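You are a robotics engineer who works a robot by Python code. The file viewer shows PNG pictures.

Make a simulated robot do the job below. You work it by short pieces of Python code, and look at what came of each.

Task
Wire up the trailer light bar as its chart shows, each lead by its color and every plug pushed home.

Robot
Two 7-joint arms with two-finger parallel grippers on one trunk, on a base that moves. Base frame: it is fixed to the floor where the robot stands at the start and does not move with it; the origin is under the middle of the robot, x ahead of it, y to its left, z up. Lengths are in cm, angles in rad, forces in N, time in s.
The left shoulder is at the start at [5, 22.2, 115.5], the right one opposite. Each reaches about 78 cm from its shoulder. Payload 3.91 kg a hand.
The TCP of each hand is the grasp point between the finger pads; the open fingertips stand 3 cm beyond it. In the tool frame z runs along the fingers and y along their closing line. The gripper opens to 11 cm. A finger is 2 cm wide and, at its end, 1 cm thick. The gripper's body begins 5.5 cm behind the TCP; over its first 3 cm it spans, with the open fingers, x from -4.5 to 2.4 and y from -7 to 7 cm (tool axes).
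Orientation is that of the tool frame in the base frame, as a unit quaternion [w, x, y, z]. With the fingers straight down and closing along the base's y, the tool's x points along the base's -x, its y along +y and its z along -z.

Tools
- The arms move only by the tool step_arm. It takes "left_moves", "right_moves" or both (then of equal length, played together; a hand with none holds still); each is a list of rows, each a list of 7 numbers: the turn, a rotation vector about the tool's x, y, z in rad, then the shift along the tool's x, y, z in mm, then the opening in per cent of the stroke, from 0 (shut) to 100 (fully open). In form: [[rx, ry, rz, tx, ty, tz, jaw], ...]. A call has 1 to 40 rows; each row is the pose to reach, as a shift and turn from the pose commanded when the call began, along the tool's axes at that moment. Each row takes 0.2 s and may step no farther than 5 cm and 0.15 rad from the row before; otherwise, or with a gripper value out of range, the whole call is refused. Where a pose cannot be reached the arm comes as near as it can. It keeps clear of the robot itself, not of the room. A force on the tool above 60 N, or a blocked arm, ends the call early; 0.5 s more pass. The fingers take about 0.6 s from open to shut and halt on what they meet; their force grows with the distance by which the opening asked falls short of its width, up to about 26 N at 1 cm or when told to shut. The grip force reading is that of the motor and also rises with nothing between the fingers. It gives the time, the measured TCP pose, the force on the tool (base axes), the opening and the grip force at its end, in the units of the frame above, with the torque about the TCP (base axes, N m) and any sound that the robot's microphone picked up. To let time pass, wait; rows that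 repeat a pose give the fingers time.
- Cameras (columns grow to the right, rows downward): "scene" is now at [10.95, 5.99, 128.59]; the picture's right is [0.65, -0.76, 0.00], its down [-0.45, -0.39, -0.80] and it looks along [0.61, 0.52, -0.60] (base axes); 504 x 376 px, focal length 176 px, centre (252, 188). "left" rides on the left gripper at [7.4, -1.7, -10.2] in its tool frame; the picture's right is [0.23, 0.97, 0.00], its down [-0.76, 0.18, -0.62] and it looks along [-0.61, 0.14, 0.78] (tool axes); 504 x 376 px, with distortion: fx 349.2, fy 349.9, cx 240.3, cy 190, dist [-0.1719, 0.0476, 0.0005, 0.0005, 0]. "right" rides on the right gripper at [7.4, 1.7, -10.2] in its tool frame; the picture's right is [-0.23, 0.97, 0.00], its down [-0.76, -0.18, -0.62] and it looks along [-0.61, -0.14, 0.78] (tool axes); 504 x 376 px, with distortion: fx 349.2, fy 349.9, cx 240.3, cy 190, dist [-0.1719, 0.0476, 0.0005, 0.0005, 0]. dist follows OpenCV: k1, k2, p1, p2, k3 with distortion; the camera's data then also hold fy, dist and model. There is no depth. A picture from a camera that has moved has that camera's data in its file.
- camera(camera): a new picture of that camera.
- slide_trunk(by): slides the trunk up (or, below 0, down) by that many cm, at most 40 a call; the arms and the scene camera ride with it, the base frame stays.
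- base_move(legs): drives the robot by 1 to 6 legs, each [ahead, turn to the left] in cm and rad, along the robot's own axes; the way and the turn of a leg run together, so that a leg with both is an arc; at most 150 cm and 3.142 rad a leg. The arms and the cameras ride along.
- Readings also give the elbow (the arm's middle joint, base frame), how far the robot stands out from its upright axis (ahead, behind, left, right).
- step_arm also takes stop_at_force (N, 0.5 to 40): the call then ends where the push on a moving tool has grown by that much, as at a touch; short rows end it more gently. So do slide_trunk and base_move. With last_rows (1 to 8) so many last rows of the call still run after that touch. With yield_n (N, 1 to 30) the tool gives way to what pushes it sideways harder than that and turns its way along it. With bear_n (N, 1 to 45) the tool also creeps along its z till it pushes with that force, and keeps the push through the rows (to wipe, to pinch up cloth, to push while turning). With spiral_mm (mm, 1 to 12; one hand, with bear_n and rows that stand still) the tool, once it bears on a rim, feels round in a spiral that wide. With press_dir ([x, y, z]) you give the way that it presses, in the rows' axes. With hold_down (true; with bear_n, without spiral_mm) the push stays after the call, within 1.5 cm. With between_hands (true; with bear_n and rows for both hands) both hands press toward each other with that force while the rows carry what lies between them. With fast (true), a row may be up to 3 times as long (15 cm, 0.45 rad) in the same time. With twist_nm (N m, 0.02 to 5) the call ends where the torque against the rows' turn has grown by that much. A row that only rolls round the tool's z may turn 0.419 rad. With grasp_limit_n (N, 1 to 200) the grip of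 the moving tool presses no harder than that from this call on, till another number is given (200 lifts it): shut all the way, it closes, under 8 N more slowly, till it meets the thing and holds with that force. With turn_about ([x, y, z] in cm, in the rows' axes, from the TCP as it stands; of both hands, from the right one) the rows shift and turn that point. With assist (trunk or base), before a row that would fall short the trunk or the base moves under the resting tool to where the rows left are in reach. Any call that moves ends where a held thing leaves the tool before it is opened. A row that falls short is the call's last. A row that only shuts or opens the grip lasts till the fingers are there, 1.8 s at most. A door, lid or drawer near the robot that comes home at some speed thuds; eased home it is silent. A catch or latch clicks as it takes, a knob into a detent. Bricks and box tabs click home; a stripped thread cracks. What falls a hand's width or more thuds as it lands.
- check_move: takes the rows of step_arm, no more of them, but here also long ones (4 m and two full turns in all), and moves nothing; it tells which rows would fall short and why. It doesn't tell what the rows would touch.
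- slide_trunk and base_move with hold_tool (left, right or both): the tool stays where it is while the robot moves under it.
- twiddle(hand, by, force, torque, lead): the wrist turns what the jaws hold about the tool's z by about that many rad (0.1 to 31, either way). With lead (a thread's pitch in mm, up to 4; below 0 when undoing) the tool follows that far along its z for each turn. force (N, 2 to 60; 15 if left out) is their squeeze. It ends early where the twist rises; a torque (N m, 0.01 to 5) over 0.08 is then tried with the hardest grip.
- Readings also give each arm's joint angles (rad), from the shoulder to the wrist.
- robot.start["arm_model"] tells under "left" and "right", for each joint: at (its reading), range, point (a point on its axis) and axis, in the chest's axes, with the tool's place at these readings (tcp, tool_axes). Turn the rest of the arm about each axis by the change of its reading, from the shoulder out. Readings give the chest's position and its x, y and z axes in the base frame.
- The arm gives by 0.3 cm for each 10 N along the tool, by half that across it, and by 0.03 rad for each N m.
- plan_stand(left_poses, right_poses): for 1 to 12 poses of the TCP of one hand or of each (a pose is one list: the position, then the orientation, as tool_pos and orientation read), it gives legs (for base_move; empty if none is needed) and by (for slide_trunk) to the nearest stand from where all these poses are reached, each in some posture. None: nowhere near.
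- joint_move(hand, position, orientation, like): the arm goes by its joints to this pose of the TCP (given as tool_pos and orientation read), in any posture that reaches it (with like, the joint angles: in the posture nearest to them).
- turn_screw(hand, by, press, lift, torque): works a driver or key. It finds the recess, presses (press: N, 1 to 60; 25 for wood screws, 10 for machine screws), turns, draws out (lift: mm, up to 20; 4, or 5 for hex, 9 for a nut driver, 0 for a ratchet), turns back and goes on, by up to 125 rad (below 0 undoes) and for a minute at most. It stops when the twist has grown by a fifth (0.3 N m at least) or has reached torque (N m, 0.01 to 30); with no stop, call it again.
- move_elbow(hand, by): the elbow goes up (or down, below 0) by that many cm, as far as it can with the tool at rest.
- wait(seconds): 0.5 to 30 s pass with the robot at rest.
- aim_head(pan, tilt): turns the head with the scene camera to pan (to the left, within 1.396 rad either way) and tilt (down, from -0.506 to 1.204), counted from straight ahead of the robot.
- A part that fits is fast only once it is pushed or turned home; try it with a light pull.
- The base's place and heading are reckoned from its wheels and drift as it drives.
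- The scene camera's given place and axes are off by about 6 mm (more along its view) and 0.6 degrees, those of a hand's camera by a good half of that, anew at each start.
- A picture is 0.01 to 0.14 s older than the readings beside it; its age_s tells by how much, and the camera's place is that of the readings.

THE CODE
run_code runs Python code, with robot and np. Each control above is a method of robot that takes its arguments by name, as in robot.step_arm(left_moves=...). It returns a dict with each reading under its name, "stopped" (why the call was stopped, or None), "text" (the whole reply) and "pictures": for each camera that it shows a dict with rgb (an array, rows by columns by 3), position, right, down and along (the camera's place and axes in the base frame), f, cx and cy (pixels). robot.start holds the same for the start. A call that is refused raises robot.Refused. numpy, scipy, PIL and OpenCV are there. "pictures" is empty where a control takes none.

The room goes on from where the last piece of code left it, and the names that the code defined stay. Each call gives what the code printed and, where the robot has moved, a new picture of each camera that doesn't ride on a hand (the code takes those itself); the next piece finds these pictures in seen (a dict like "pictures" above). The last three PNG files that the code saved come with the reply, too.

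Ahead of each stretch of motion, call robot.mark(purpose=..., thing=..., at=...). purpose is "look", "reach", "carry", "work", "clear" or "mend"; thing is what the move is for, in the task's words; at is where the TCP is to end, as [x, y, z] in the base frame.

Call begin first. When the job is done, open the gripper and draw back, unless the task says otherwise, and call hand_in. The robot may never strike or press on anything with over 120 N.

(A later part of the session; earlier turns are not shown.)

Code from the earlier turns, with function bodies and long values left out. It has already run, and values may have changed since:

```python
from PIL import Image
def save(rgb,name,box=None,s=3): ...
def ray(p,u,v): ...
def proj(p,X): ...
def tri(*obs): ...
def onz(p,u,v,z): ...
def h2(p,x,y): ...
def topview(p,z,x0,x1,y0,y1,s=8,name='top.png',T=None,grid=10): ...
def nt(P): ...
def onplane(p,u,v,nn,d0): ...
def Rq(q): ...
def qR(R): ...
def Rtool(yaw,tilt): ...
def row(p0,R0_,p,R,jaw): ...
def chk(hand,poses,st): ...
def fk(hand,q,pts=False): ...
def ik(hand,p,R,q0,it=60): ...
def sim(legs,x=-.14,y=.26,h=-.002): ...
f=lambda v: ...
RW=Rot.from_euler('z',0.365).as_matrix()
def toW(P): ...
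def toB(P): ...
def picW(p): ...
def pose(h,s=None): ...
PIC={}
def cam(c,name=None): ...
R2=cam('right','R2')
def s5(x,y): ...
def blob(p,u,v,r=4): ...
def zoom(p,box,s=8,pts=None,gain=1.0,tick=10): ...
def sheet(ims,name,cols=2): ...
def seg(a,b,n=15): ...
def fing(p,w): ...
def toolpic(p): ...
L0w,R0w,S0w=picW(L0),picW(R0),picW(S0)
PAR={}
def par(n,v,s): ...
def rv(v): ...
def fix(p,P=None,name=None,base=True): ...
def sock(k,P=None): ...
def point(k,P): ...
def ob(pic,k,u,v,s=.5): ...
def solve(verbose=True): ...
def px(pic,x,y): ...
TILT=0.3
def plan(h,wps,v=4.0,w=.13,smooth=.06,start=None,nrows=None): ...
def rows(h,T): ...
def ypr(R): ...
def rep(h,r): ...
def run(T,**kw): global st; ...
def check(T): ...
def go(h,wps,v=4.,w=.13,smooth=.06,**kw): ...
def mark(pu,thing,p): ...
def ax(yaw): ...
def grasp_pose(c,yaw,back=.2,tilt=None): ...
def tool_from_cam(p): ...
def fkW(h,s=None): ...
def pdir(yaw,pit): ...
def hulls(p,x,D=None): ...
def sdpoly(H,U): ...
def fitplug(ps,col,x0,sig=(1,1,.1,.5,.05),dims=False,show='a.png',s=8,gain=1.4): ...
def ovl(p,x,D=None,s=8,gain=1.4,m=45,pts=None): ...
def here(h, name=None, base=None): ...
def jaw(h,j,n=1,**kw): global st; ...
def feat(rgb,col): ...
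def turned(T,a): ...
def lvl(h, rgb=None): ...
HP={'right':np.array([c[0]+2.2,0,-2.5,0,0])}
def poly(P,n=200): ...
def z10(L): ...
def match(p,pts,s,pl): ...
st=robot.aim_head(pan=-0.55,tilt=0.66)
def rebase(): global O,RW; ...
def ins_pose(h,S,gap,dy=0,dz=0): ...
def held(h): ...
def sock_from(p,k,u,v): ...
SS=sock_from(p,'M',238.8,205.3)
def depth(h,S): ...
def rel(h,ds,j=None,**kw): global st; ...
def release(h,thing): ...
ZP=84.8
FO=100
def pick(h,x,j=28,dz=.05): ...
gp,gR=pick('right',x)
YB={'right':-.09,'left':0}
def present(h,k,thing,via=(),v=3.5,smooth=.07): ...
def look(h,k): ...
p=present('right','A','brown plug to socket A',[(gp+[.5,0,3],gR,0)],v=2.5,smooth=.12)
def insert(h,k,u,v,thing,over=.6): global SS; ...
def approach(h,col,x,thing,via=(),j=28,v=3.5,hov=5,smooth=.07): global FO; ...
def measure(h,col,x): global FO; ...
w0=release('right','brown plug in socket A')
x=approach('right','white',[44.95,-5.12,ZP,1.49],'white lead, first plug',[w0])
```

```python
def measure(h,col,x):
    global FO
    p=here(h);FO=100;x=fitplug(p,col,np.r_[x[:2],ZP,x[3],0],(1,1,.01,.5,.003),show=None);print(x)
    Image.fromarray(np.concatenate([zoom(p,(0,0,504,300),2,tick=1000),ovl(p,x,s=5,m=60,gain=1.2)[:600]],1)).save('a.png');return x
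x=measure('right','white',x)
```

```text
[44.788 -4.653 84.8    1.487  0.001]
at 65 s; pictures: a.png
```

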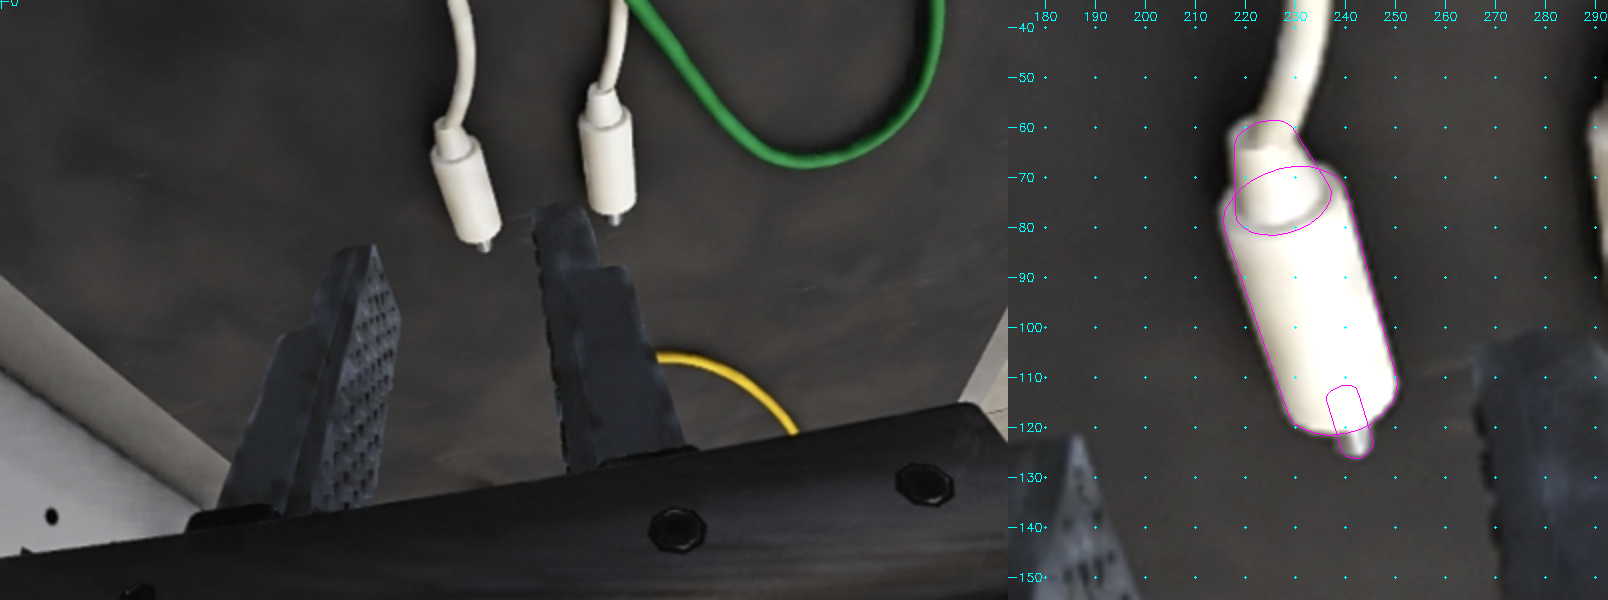

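```python
def inhand(h,name='b.png'):
    HP[h][1]=YB[h];q=lvl(h);sheet([ovl(q,HP[h],s=5,m=55,gain=1.5)],name,1)
gp,gR=pick('right',x);inhand('right')
assert 1.05<st['right_grip_width']<1.35
p=present('right','G','white plug to GROUND',[(gp+[.5,0,2.8],gR,0),([53,-9,91],Rtool(.7,TILT),0)],v=3,smooth=.08)
```

```text
right t 66.6 pos [44.724 -5.765 87.34 ] ypr [ 1.493  0.297 -0.004] F [-0.591 -0.742  3.5  ] grip 1.16 25.9 q [1.585, 1.496, -1.988, 2.222, 1.356, -0.956, -0.138] stop None
   >> left_mean force: [0.03, 0.19, 0.29]
   >> right_mean force: [-0.42, -1.09, 3.05]
   >> right joints allow a turn about the tool's z of: [3.142, -2.793]
HP [ 0.97   0.    -2.526  0.     0.   ]
right t 70.2 pos [ 58.392 -16.657  91.06 ] ypr [-0.014  0.3    0.002] F [0.795 0.135 0.   ] grip 1.16 26.0 q [1.578, 1.564, -1.805, 1.936, 1.222, -1.204, 1.075] stop None
   >> right joints allow a turn about the tool's z of: [1.92, -4.014]
expected [233.815 196.921] blob (np.float64(236.90918618360723), np.float64(200.4736030043231))
at 70 s; pictures: scene, b.png, a.png
```

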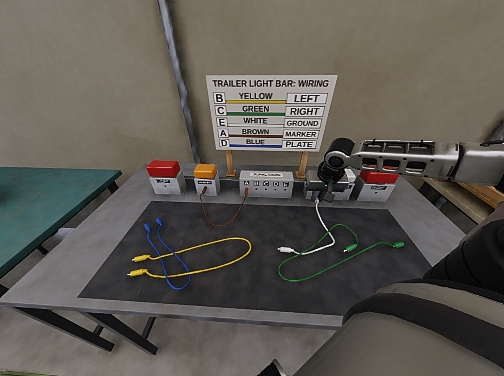

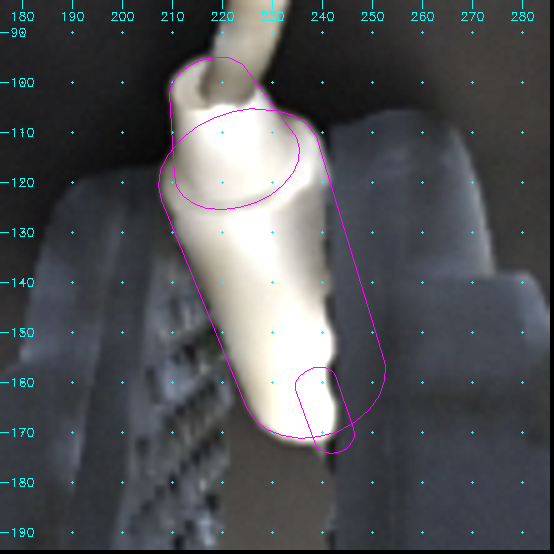

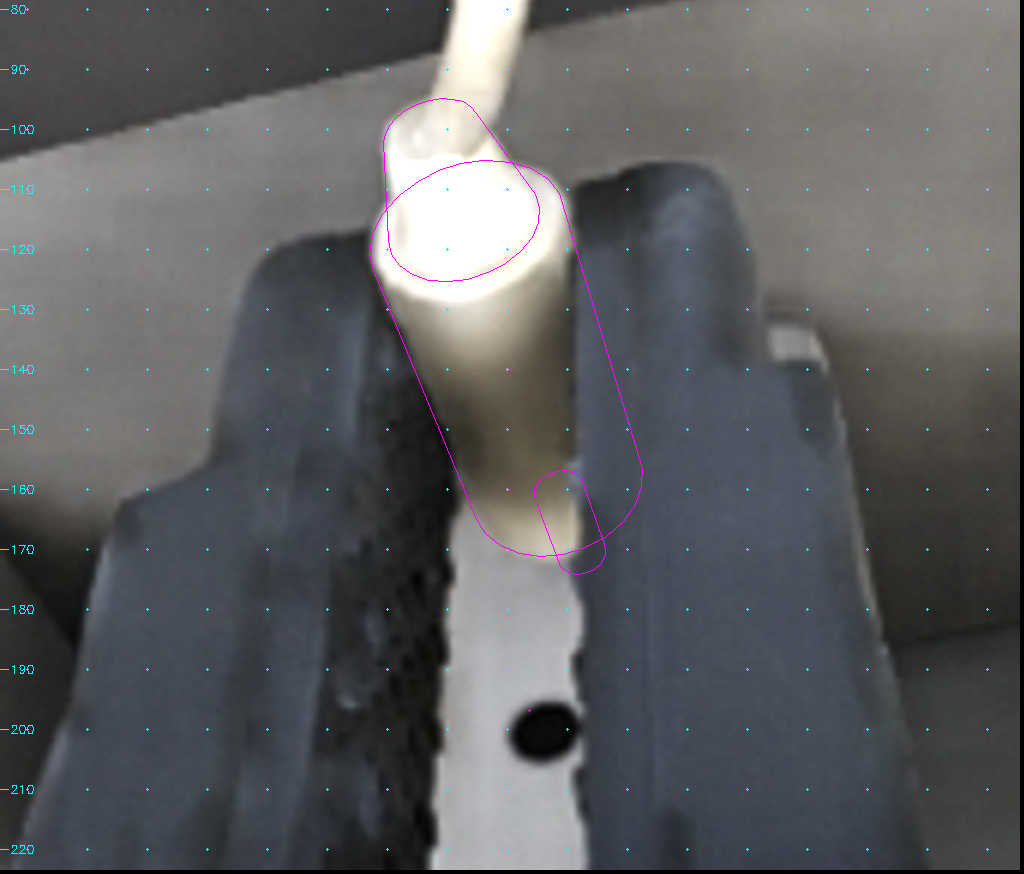

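```python
insert('right','G',236.3,200.4,'white plug into GROUND')
def scene(box=(130,150,420,310),s=5,name='b.png',gain=1.3):
    q=cam('scene');sheet([zoom(q,box,s,gain=gain,tick=20)],name,1);return fix(q)
sf=scene((250,170,420,300),8);FO=250
x=fitplug(sf,'white',np.r_[onz(sf,286,249,ZP),1.5,0],(1,1,.01,.5,.003),show=None);print(x)
```

```text
socket [ 63.853 -17.602  88.567] [0.124 0.092 0.16 ]
right t 71.4 pos [ 60.124 -17.599  90.99 ] ypr [-0.006  0.298  0.003] F [ 0.144 -0.479 -0.4  ] grip 1.17 25.6 q [1.574, 1.553, -1.796, 1.862, 1.251, -1.185, 1.0] stop None
   >> right joints allow a turn about the tool's z of: [1.92, -4.014]
right t 73.7 pos [ 61.5   -17.507  91.01 ] ypr [-0.007  0.289 -0.003] F [-9.382 -0.612  2.   ] grip 1.17 26.8 q [1.569, 1.511, -1.787, 1.784, 1.281, -1.187, 0.958] stop None
   >> right joints allow a turn about the tool's z of: [1.92, -3.84]
   >> heard: snap
gap [ 0.012 -0.018  0.109]
right t 74.5 pos [ 61.465 -17.515  90.97 ] ypr [-0.005  0.303 -0.004] F [ 4.125 -0.658 -0.3  ] grip 1.17 26.7 q [1.566, 1.522, -1.785, 1.803, 1.262, -1.176, 0.974] stop None
   >> right joints allow a turn about the tool's z of: [1.92, -3.84]
gap after pull [ 0.011 -0.013  0.116]
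[40.903 -4.853 84.8    1.498  0.   ]
at 75 s; pictures: scene, b.png
```

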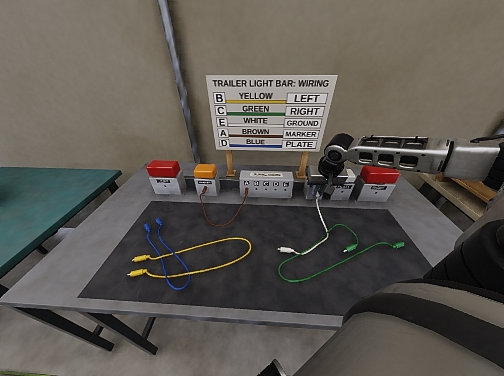

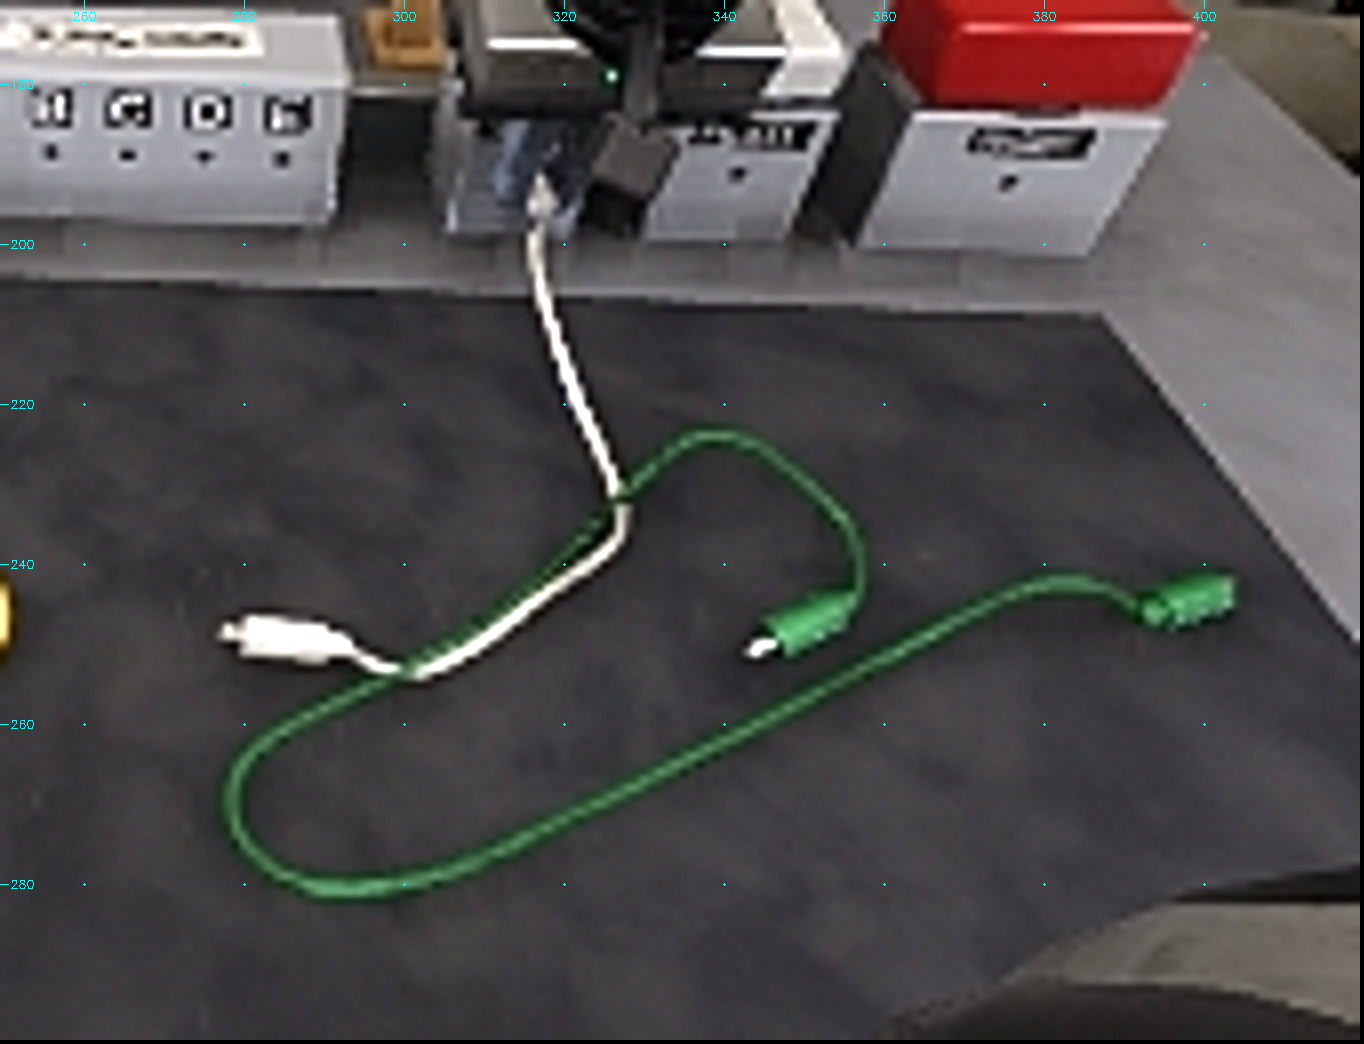

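```python
gp,gR=grasp_pose([40.9,-4.4,ZP],1.49);p0,R=pose('right')
print(check({'right':plan('right',[(p0-5*R[:,2],R,21),(gp-7.5*gR[:,2],gR,25),(gp-5*gR[:,2],gR,25)])}))
w0=release('right','white plug in GROUND')
x=approach('right','white',[40.9,-4.4,ZP,1.49],'white lead, second plug',[w0],j=25)
```

```text
every row is in reach
right t 75.5 pos [ 61.554 -17.591  90.9  ] ypr [-0.005  0.307 -0.001] F [ 0.563 -0.206  0.3  ] grip 2.27 0.1 q [1.564, 1.522, -1.785, 1.803, 1.26, -1.175, 0.976] stop None
   >> left_mean force: [-0.36, 0.02, -0.33]
   >> right_mean force: [0.61, 0.07, 0.01]
   >> right joints allow a turn about the tool's z of: [1.92, -3.84]
right t 79.2 pos [40.21  -6.721 92.16 ] ypr [1.485 0.293 0.004] F [-1.12  -0.442  0.2  ] grip 2.58 0.0 q [1.456, 1.627, -1.703, 2.44, 1.405, -1.114, -0.061] stop None
   >> right joints allow a turn about the tool's z of: [2.967, -2.793]
[40.699 -4.436 84.801  1.465  0.001]
at 79 s; pictures: scene, a.png
```

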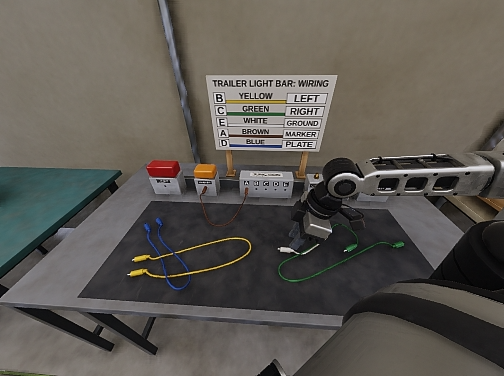

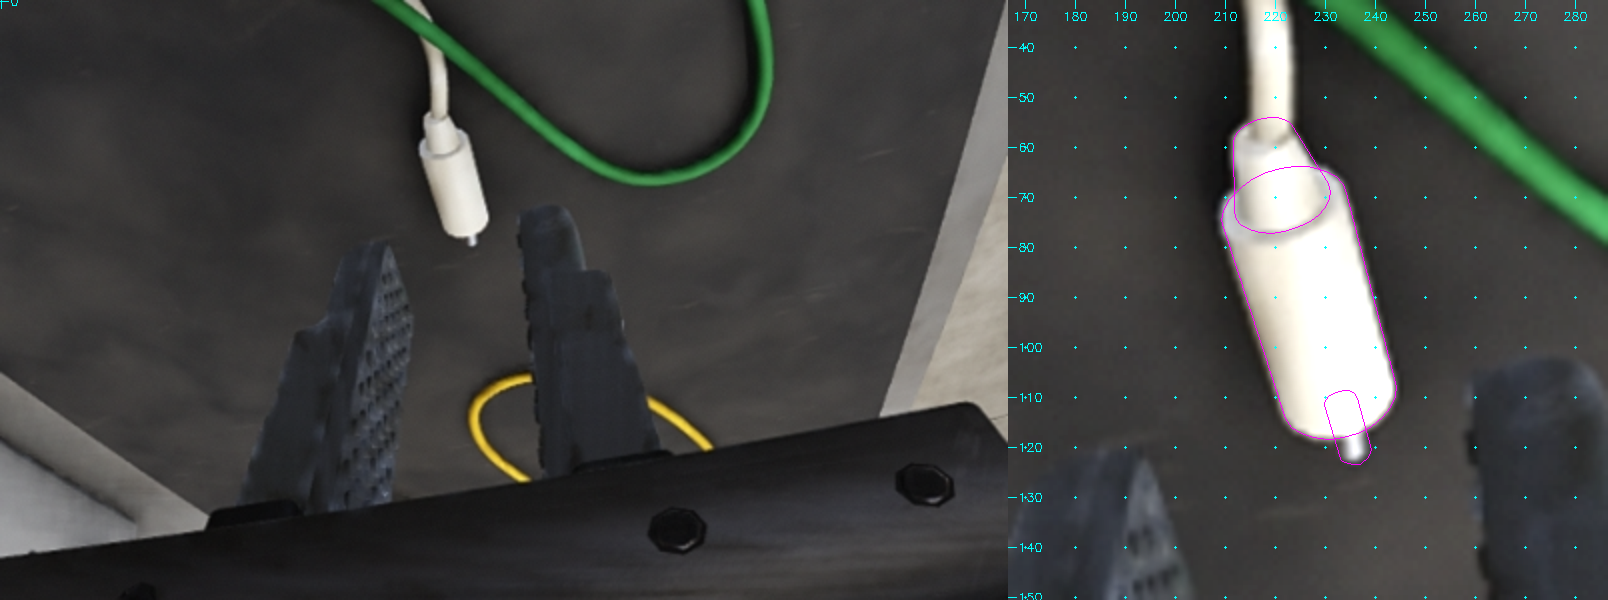

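```python
gp,gR=pick('right',x,j=25,dz=.1);inhand('right')
assert 1.05<st['right_grip_width']<1.35
p=present('right','E','white plug to socket E',[(gp+[1,0,1.3],gR,0),([48,-4,89.2],Rtool(1.0,TILT),0),([55,-4.8,90.8],Rtool(.25,TILT),0)],v=3,smooth=.05)
```

```text
right t 81.0 pos [40.692 -5.375 87.38 ] ypr [ 1.468  0.303 -0.001] F [0.078 0.504 0.1  ] grip 1.19 25.3 q [1.34, 1.522, -1.784, 2.368, 1.22, -0.972, 0.042] stop None
   >> left_mean force: [-0.14, 0.61, 0.05]
   >> right_mean force: [0.13, -0.06, 0.29]
   >> right joints allow a turn about the tool's z of: [2.967, -2.967]
HP [ 0.97   0.    -2.564  0.     0.   ]
right t 84.6 pos [58.246 -5.305 90.94 ] ypr [-0.01   0.298  0.004] F [-0.085  0.35  -0.2  ] grip 1.19 26.4 q [1.445, 1.236, -1.642, 1.876, 1.182, -1.314, 1.323] stop None
   >> right joints allow a turn about the tool's z of: [1.745, -4.363]
expected [233.008 201.676] blob (np.float64(234.74834805691526), np.float64(200.42976209165252))
at 85 s; pictures: scene, b.png, a.png
```

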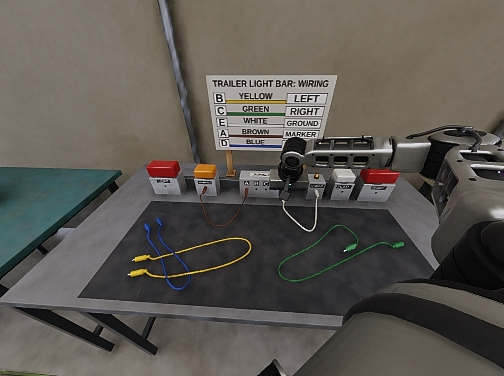

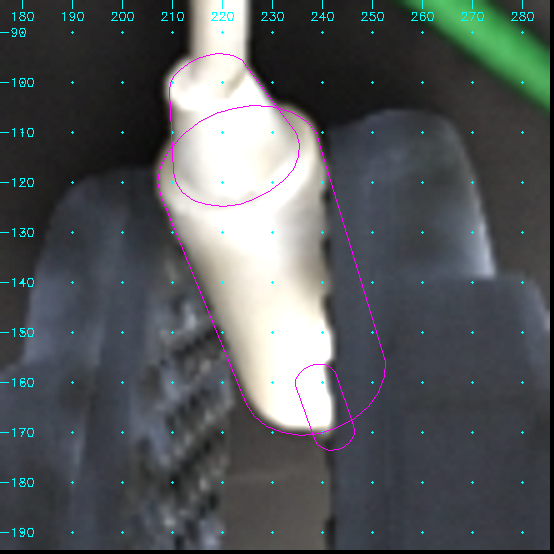

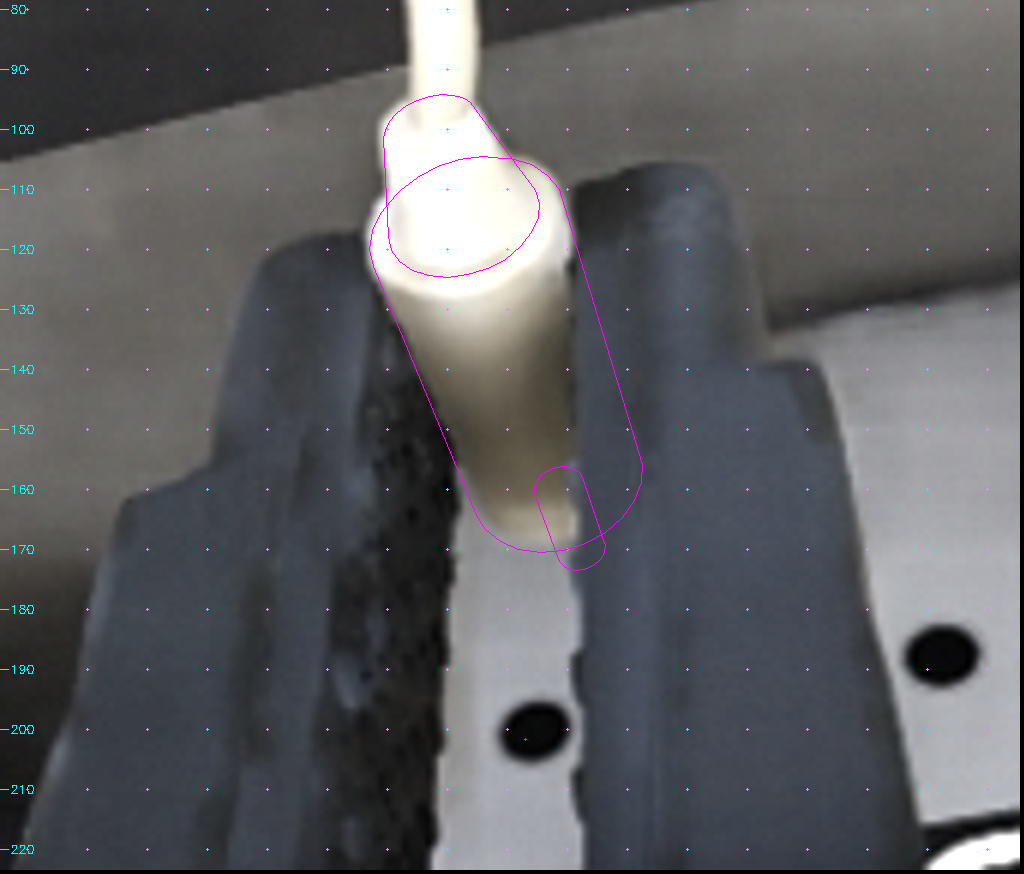

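```python
HP['right'][2]-=.07
for k in 'DCB':
    b=blob(p,*proj(p,sock(k)),10);ob('IE',('s',k),*b[1:],.4);print(k,b[1:],proj(p,sock(k)))
insert('right','E',234.6,200.4,'white plug into socket E')
solve()
q=cam('scene');q['rgb']=np.mean([cam('scene')['rgb'] for _ in range(4)],0)
sheet([zoom(q,(115,180,275,305),9,gain=1.4,tick=20)],'b.png',1)
topview(fix(q),84.4,22,66,-46,46,16,grid=5)
sheet([zoom(L0w,(425,50,504,150),8,tick=100),zoom(R2,(360,0,460,60),8,tick=100)],'c.png')
```

```text
D (np.float64(302.1469432442472), np.float64(187.95180746446655)) [300.946 189.041]
C (np.float64(371.5561344305646), np.float64(174.93426479584787)) [370.191 176.036]
B (np.float64(438.93093251992025), np.float64(162.27778469455512)) [437.964 163.188]
socket [63.795 -6.33  88.357] [-0.015  0.093 -0.05 ]
right t 85.8 pos [60.171 -6.212 91.14 ] ypr [-0.005  0.297 -0.001] F [-0.438 -0.905 -0.2  ] grip 1.19 25.8 q [1.445, 1.236, -1.634, 1.805, 1.199, -1.304, 1.25] stop None
   >> right joints allow a turn about the tool's z of: [1.745, -4.189]
right t 88.2 pos [61.726 -6.27  91.07 ] ypr [-0.004  0.288 -0.01 ] F [-11.128  -1.89    0.8  ] grip 1.19 25.9 q [1.443, 1.203, -1.623, 1.723, 1.229, -1.302, 1.192] stop None
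   >> right joints allow a turn about the tool's z of: [1.745, -4.189]
   >> heard: snap
gap [-0.268  0.031 -0.051]
right t 88.9 pos [61.694 -6.269 91.04 ] ypr [-0.006  0.296 -0.007] F [-0.41   0.044  0.1  ] grip 1.19 26.3 q [1.442, 1.21, -1.623, 1.737, 1.215, -1.297, 1.206] stop None
   >> right joints allow a turn about the tool's z of: [1.745, -4.189]
gap after pull [-0.259  0.026 -0.041]
c_left [0.0721, -0.1009, -0.1613, 0.002, -0.0011, -0.0025] +- [0.031 0.066 0.089 0.002 0.002 0.001]
c_right [0.2793, 0.1565, 0.4775, 0.0011, 0.0059, 0.0012] +- [0.026 0.063 0.086 0.002 0.001 0.001]
c_scene [-0.0798, 0.2904, -0.9463, 0.0033, -0.0053, 0.0053] +- [0.162 0.185 0.106 0.003 0.002 0.001]
bar [63.9085, 0.0074, 88.3618] +- [0.091 0.002 0.095]
yL [39.7185] +- [0.09]
yM [23.7508] +- [0.063]
yC [0.7753] +- [0.051]
yG [-17.6983] +- [0.055]
yP [-27.1755] +- [0.07]
yR [-39.1456] +- [0.089]
pitch [3.5979] +- [0.01]
mat [42.9459, 0.9185, -0.0072, 84.0119, 16.9696, 43.9289] +- [0.115 0.077 0.002 0.145 0.06  0.113]
pad [0.9607, 2.9481, 0.018] +- [0.02  0.086 0.027]
bolt [2.3395, -6.3759, 2.4788, 4.5142] +- [0.056 0.095 0.03  0.053]
base0 [1.2225, -0.1156, -0.0036] +- [0.107 0.149 0.003]
p_y1 [36.2182, 34.9832, 84.9534] +- [0.129 0.088 0.289]
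p_y2 [32.3524, 33.7005, 84.8874] +- [0.109 0.083 0.279]
p_b1 [46.8136, 38.7948, 84.6604] +- [0.146 0.115 0.227]
p_b2 [49.4189, 36.0969, 84.6333] +- [0.156 0.109 0.227]
p_w1 [44.9525, -5.1217, 84.7835] +- [0.211 0.114 0.395]
p_w2 [41.0643, -4.8167, 84.7822] +- [0.178 0.11  0.387]
p_g1 [47.7621, -36.0032, 84.7087] +- [0.131 0.144 0.195]
p_g2 [43.7721, -37.2702, 85.1482] +- [0.303 0.17  0.399]
p_br2 [50.8561, -29.2648, 84.7379] +- [0.153 0.096 0.195]
pz [-0.0] +- [1.]
base2 [-0.0331, -0.016, -0.0007] +- [0.071 0.137 0.002]
rms 0.32780062442248775 []
at 89 s; pictures: scene, b.png, top.png, c.png
```

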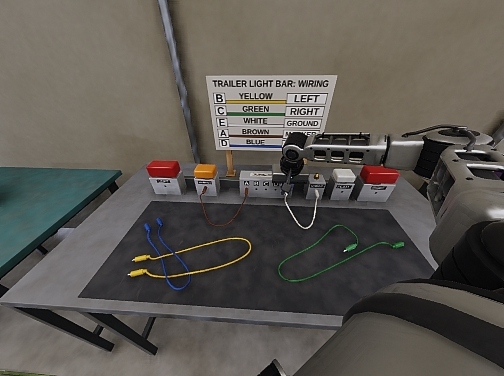

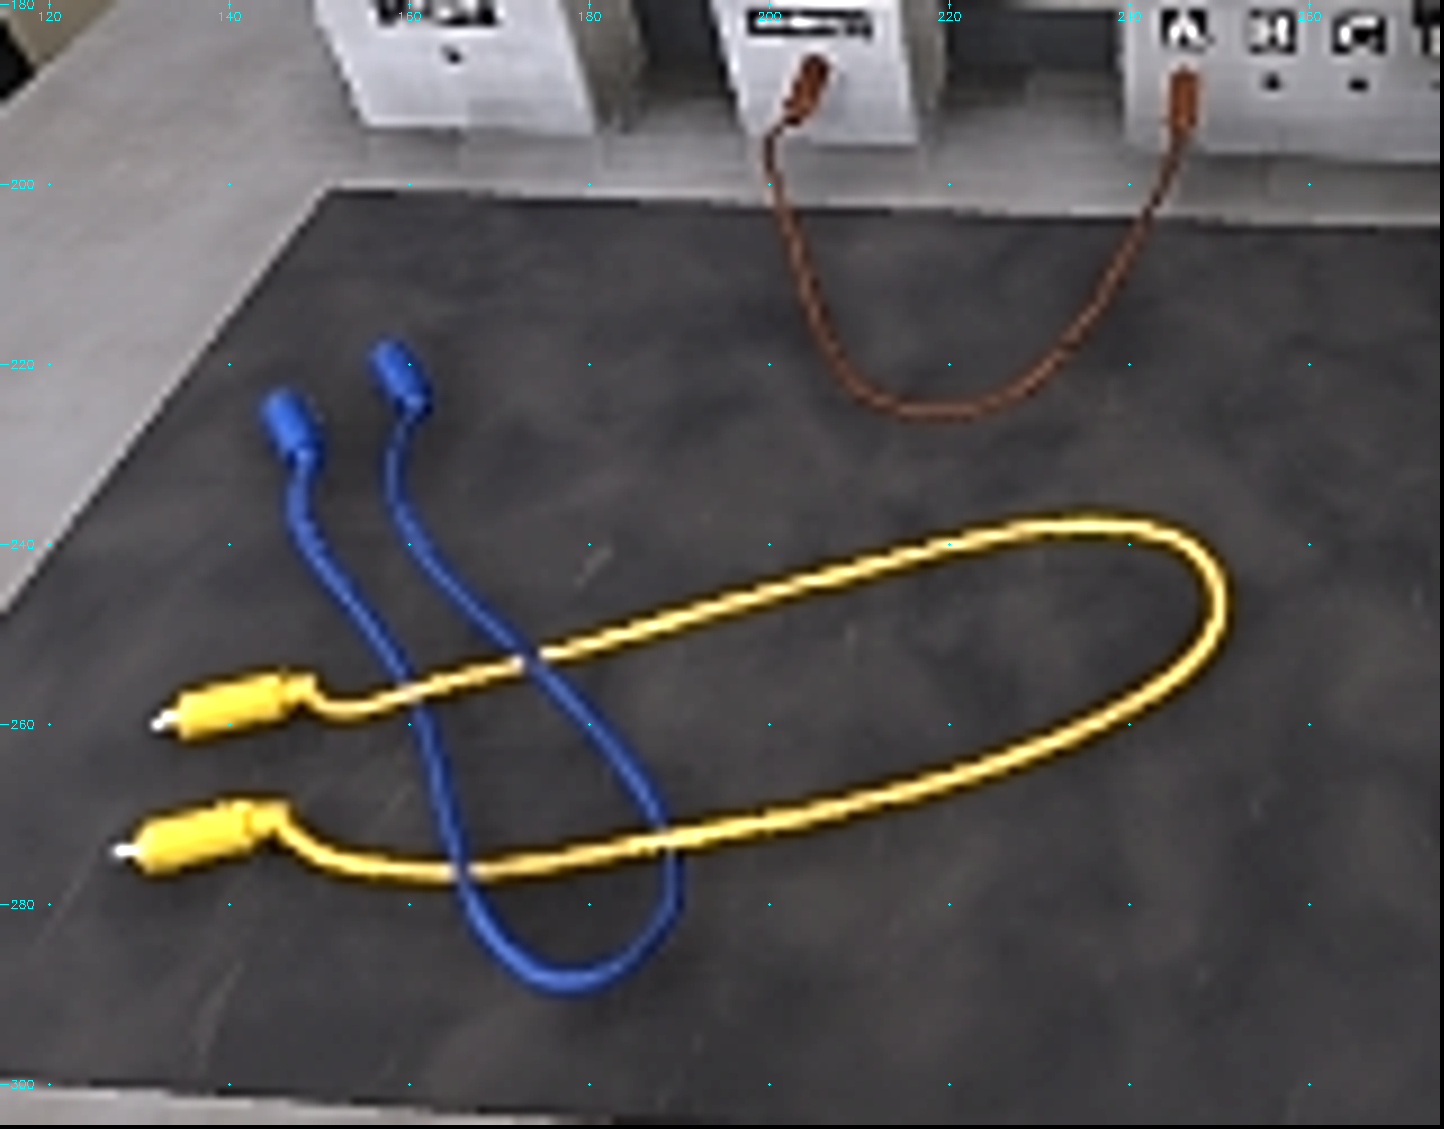

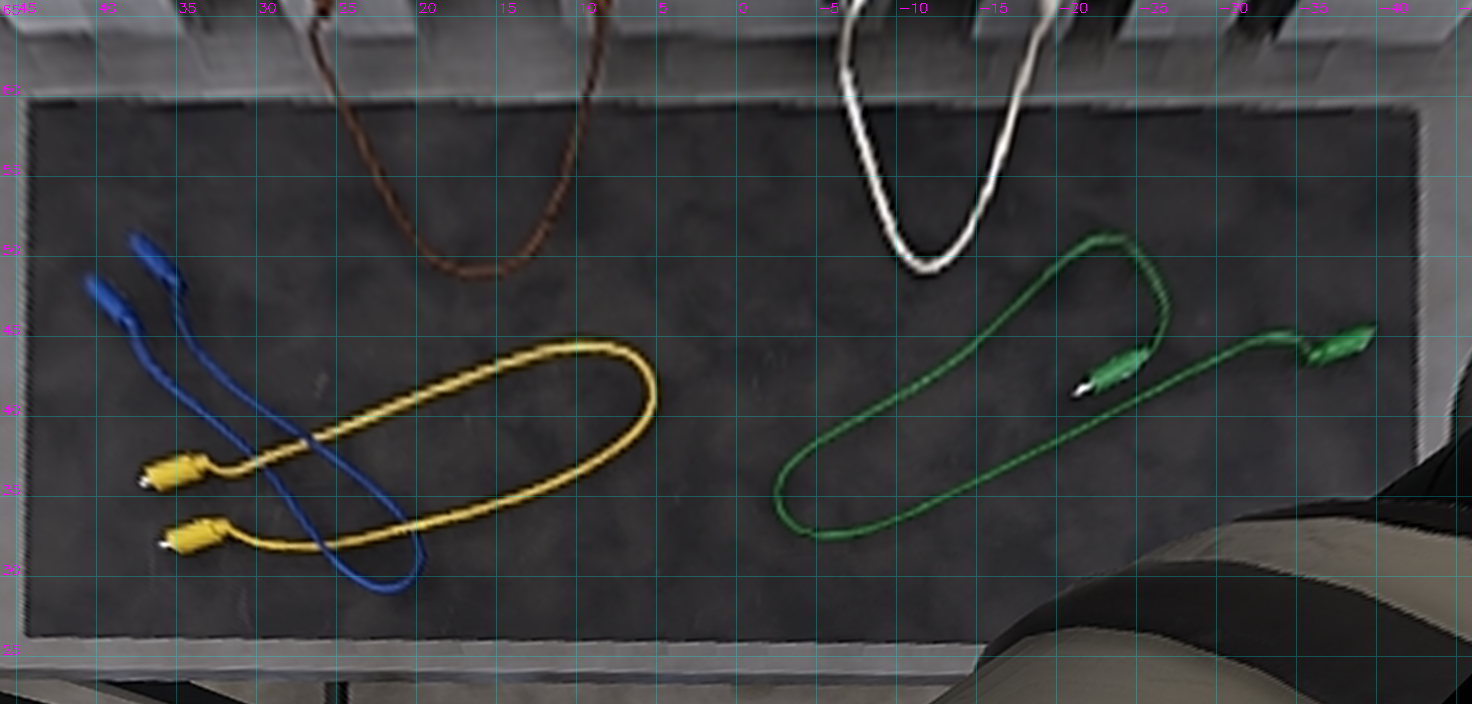

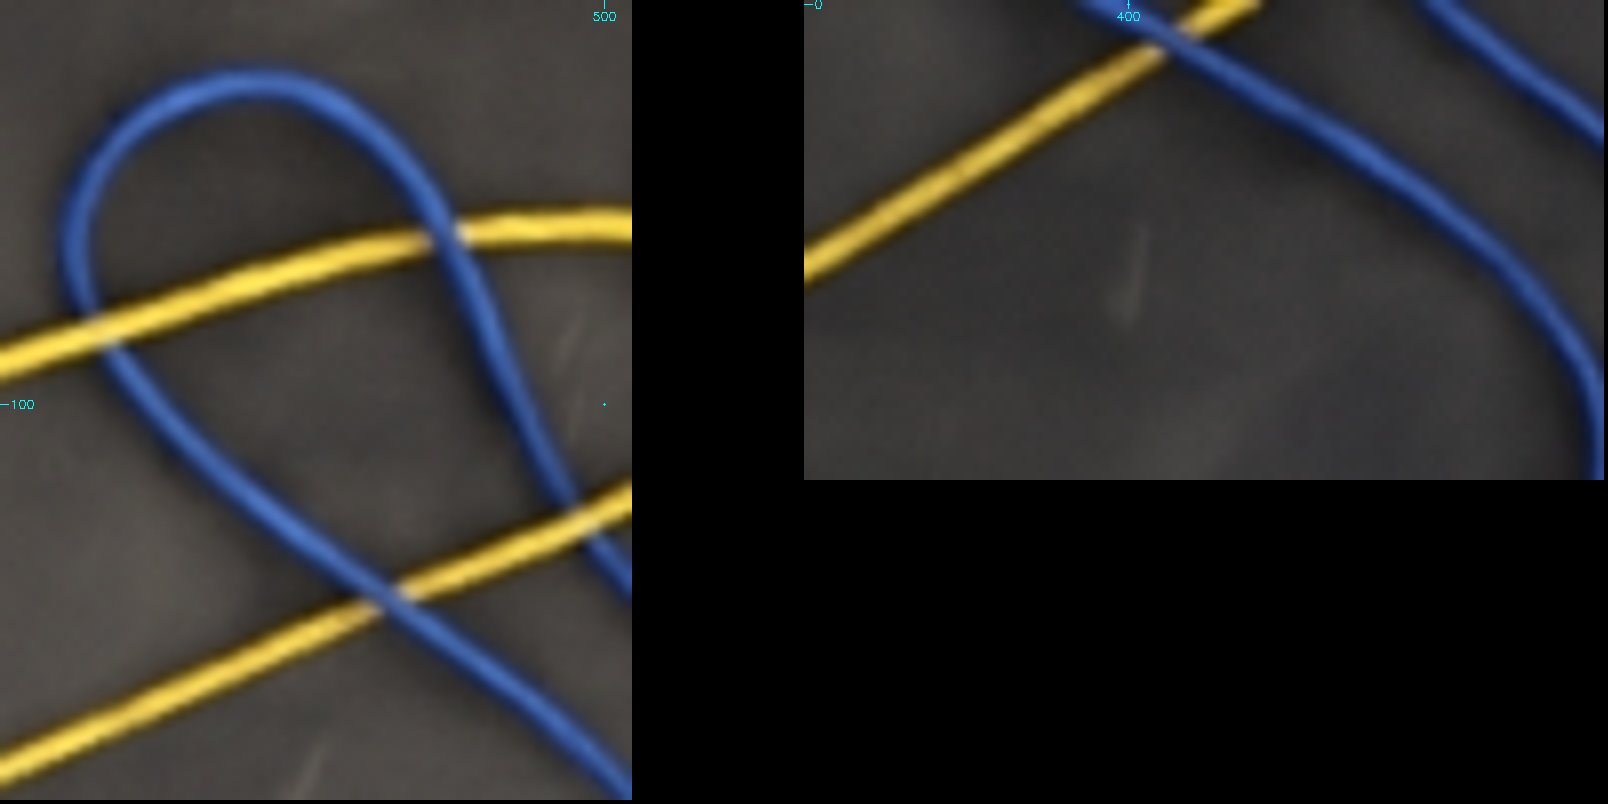

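```python
def insert(h,k,u,v,thing,over=.6):
    global SS
    SS=sock_from(p,k,u,v);print('socket',SS,SS-sock(k));ob('I'+k,('s',k),u,v,.5)
    mark('work',thing,ins_pose(h,SS,0)[0])
    p1,R1=ins_pose(h,SS,1.3);go(h,[(ins_pose(h,SS,1.8)[0],R1,0),(p1,R1,0)],v=1.5,smooth=.15)
    a=ax(-PAR['bar'][1]);tot=1.3+over
    r=rel(h,[d*a for d in np.linspace(0,tot,11)[1:]],stop_at_force=18)
    g=depth(h,SS);F=(RW.T@np.array(r[h+'_wrist_force']))[0];print('gap',g)
    if 'snap' in r['text'] and g[0]<.3:
        b=(-F+3.5)/20
        rel(h,[-.5*b*a,-.85*b*a,-b*a]);print('gap after pull',depth(h,SS))
    else: print('NOT SEATED?')
g0=depth('right',SS);rel('right',[[-.16,0,0]]);g=depth('right',SS);print(g0,g);assert g[0]-g0[0]<.08
w0=release('right','white plug in socket E')
x=approach('right','blue',[49.3,36.1,ZP,.765],'blue lead, first plug',[w0,([52,12,97],Rtool(.35,TILT),26)],j=27,v=4)
```

```text
right t 89.2 pos [61.691 -6.278 91.03 ] ypr [-0.007  0.299 -0.005] F [ 2.572  0.336 -0.7  ] grip 1.18 26.1 q [1.44, 1.213, -1.623, 1.74, 1.21, -1.295, 1.208] stop None
   >> right joints allow a turn about the tool's z of: [1.745, -4.189]
[-0.259  0.026 -0.041] [-0.262  0.03  -0.037]
right t 89.8 pos [61.565 -6.158 91.04 ] ypr [-0.004  0.301 -0.006] F [0.325 0.307 0.   ] grip 2.33 0.1 q [1.438, 1.215, -1.623, 1.749, 1.206, -1.295, 1.213] stop None
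   >> left_mean force: [0.0, -0.01, 0.03]
   >> right_mean force: [0.82, 0.43, -0.2]
   >> right joints allow a turn about the tool's z of: [1.745, -4.189]
right t 93.2 pos [47.44  34.442 92.39 ] ypr [0.766 0.305 0.006] F [-0.222 -0.025  0.3  ] grip 2.94 0.0 q [1.485, 0.045, -1.593, 0.997, 1.293, -1.29, 0.829] stop None
   >> right joints allow a turn about the tool's z of: [2.269, -3.84]
[49.47  36.348 84.804  0.776  0.002]
at 93 s; pictures: scene, a.png
```

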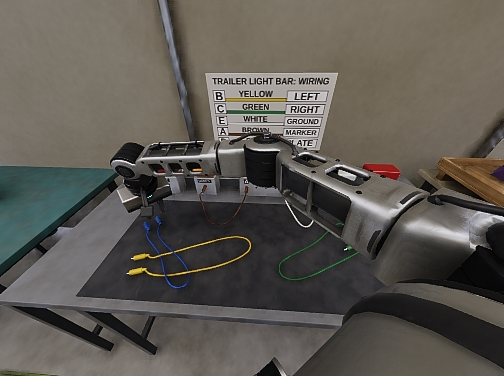

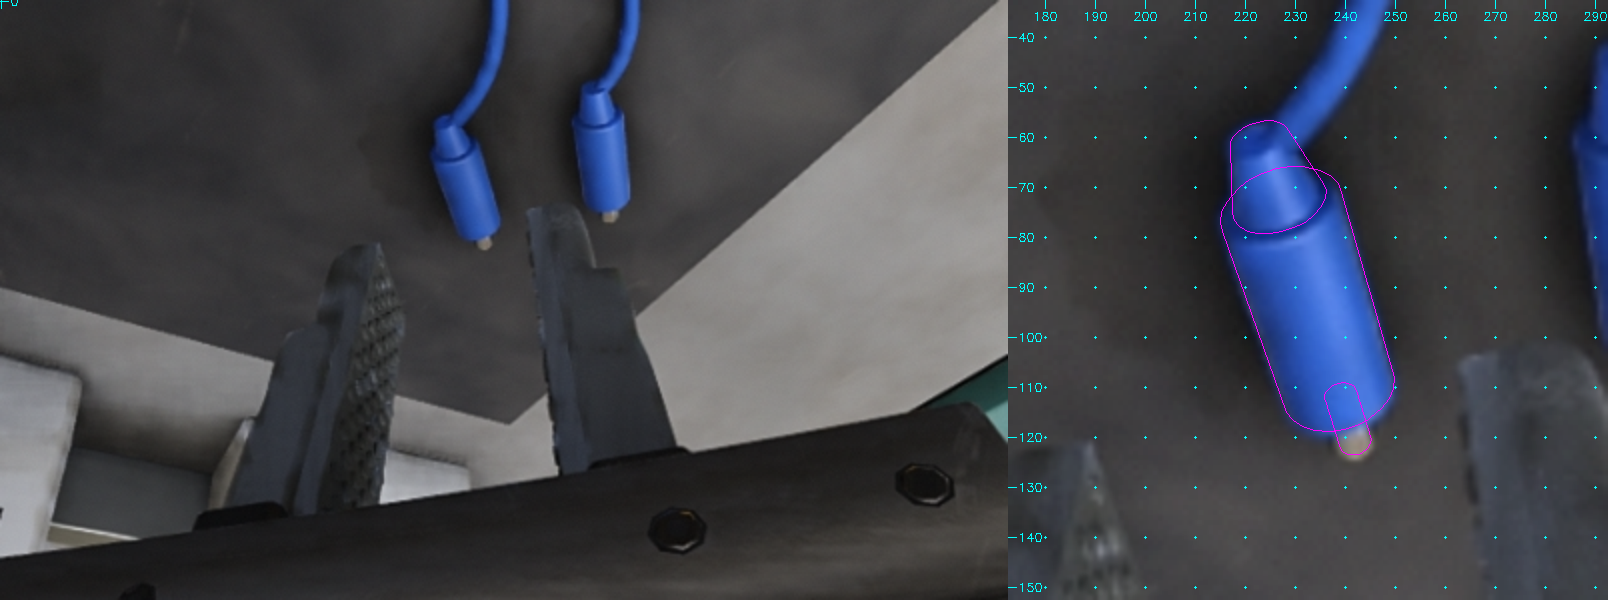

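```python
gp,gR=pick('right',x,j=27,dz=.1);inhand('right','a.png')
assert 1.05<st['right_grip_width']<1.35
mark('carry','blue plug toward PLATE',[48,1,97])
go('right',[(gp+[-.7,-.7,3.5],gR,0),([39.5,28,97],gR,0)],v=3.5,smooth=.12)
st=robot.base_move(legs=[[0,-0.6]]);rep('right',st);print(st['robot x, y, heading'])
st=robot.aim_head(pan=0,tilt=0.66)
BASE=3;par('base3',np.zeros(3),[.4,.4,.02])
s=cam('scene','S10');s['base']=3
sheet([zoom(s,(90,150,400,310),5,proj(fix(s),[sock(k) for k in 'LMABCDEGPR']),tick=20,gain=1.3)],'b.png',1)
save(cam('left')['rgb'],'c.png',s=2)
```

```text
right t 95.0 pos [48.863 35.508 87.36 ] ypr [ 0.778  0.294 -0.001] F [ 0.87  -0.532  3.   ] grip 1.19 25.9 q [1.391, -0.049, -1.599, 0.768, 1.269, -1.199, 0.703] stop None
   >> left_mean force: [0.04, -0.06, 0.11]
   >> right_mean force: [0.13, -0.51, 2.12]
   >> right joints allow a turn about the tool's z of: [2.269, -3.665]
HP [ 0.97   0.    -2.544  0.     0.   ]
right t 97.1 pos [39.321 27.915 96.7  ] ypr [ 0.774  0.301 -0.   ] F [-0.307  0.325  0.1  ] grip 1.19 25.9 q [1.569, 0.25, -1.571, 1.597, 1.288, -1.456, 1.192] stop None
   >> right joints allow a turn about the tool's z of: [2.094, -4.189]
right t 99.3 pos [48.42   1.977 96.95 ] ypr [ 0.197  0.303 -0.004] F [-0.085  0.35   0.2  ] grip 1.19 26.5 q [1.567, 0.248, -1.571, 1.597, 1.286, -1.459, 1.196] stop None
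[10.21, 31.94, 0.373]
at 101 s; pictures: scene, a.png, b.png, c.png
```

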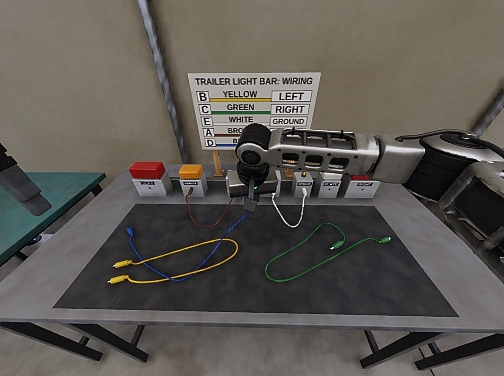

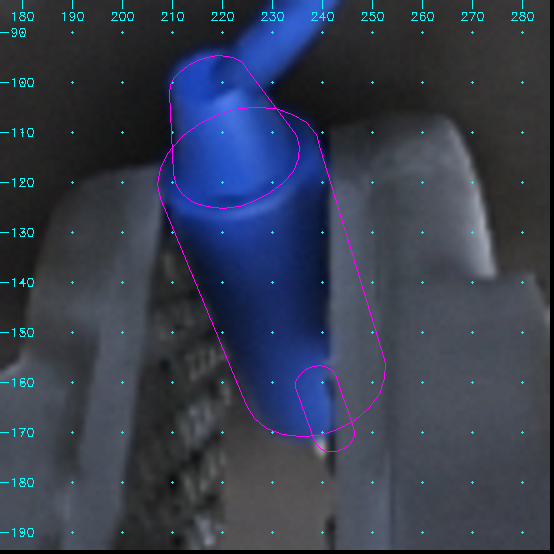

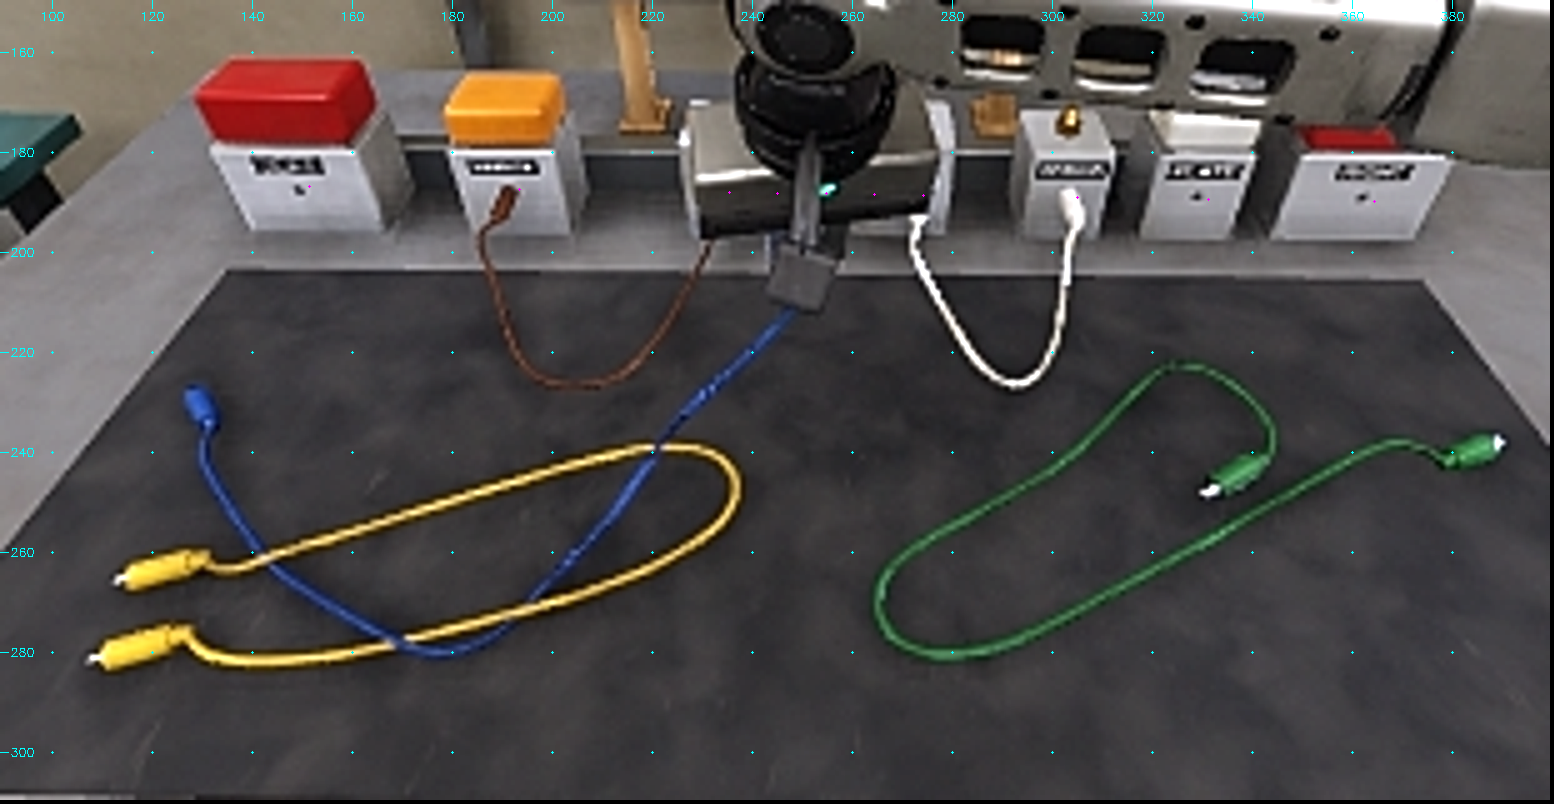

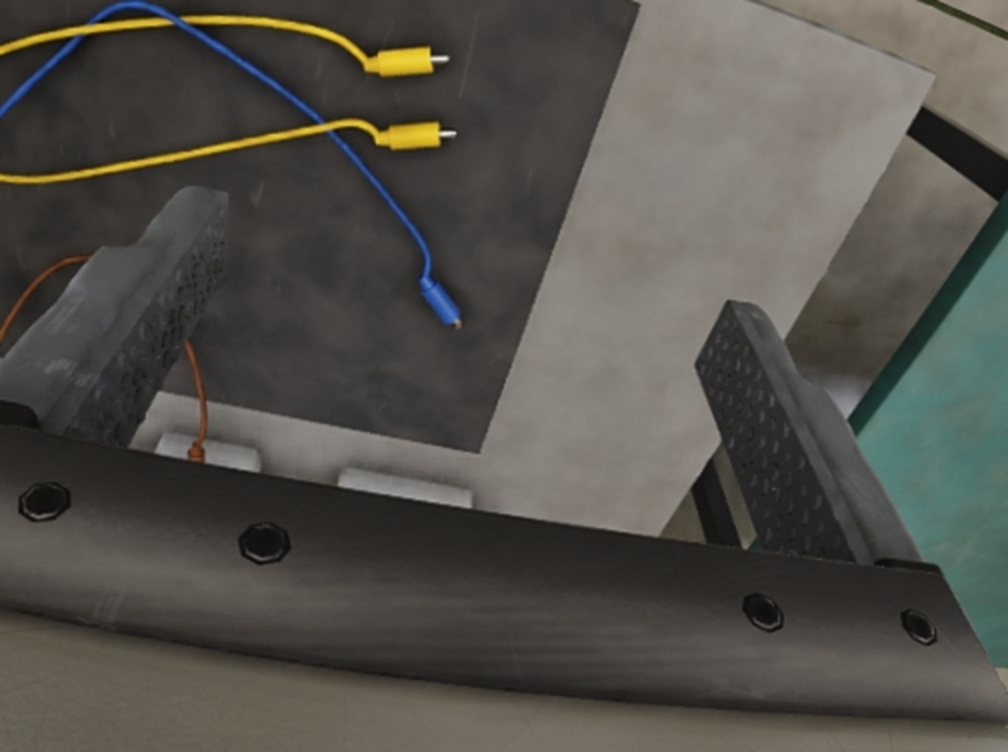

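```python
s=PIC['S10']
for k in 'LPR':
    uv=proj(fix(s),sock(k))+[-2.2,0];ob('S10',('s',k),*blob(s,*uv,2)[1:],.3)
ob('S10',('mat',1,1),134.7,203.3,.6);ob('S10',('mat',1,-1),374,205.5,.6)
pl=here('left','L10');ob('L10',('mat',1,1),239.5,226.3,.8)
pr=here('right','R10')
solve(False);print(PAR['base3'])
q=fix(PIC['R10'])
for k in 'BCD':print(k,proj(q,sock(k)))
sheet([zoom(q,(0,0,504,376),2,proj(q,[sock(k) for k in 'BCD']),tick=50)],'b.png',1)
rebase()
pl=here('left');FO=250;x=fitplug(pl,'yellow',[36.2,35,ZP,1.865,0],(1,1,.01,.5,.003),show=None);print(x)
gp,gR=grasp_pose(x[:3],x[3])
print(check({'left':plan('left',[(gp-7.5*gR[:,2],gR,27),(gp,gR,27)])+[(np.array([42,38,95.]),Rtool(1.3,TILT),0),(np.array([44,65,95.]),Rtool(1.3,TILT),0),(np.array([55,40,92.]),Rtool(0.2,TILT),0),(np.array([62.5,39.7,91.]),Rtool(0,TILT),0)]}))
x=approach('left','yellow',x,'yellow lead, first plug',j=27,v=4)
```

```text
rms 0.32699678822054856 []
[ 0.002  0.008 -0.011]
B [269.457 202.803]
C [227.55  205.885]
D [185.646 208.898]
[36.272 34.996 84.8    1.873  0.   ]
left hand would fall short: row 23 (row 23: joint 1, 2 at its end (1 is at the shoulder); short by 3.0 cm and 0.07 rad; another posture of the arm reaches the last pose; with assist the robot looks for a place from which the rows are in reach)
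left t 104.9 pos [37.012 32.591 92.13 ] ypr [1.87  0.302 0.005] F [ 0.213  0.561 -0.2  ] grip 2.89 0.0 q [-0.824, 2.393, 0.401, 2.018, 1.747, -1.124, 2.765] stop None
   >> left joints allow a turn about the tool's z of: [5.76, -0.175]
[36.156 35.029 84.803  1.869  0.001]
at 105 s; pictures: scene, b.png, a.png
```

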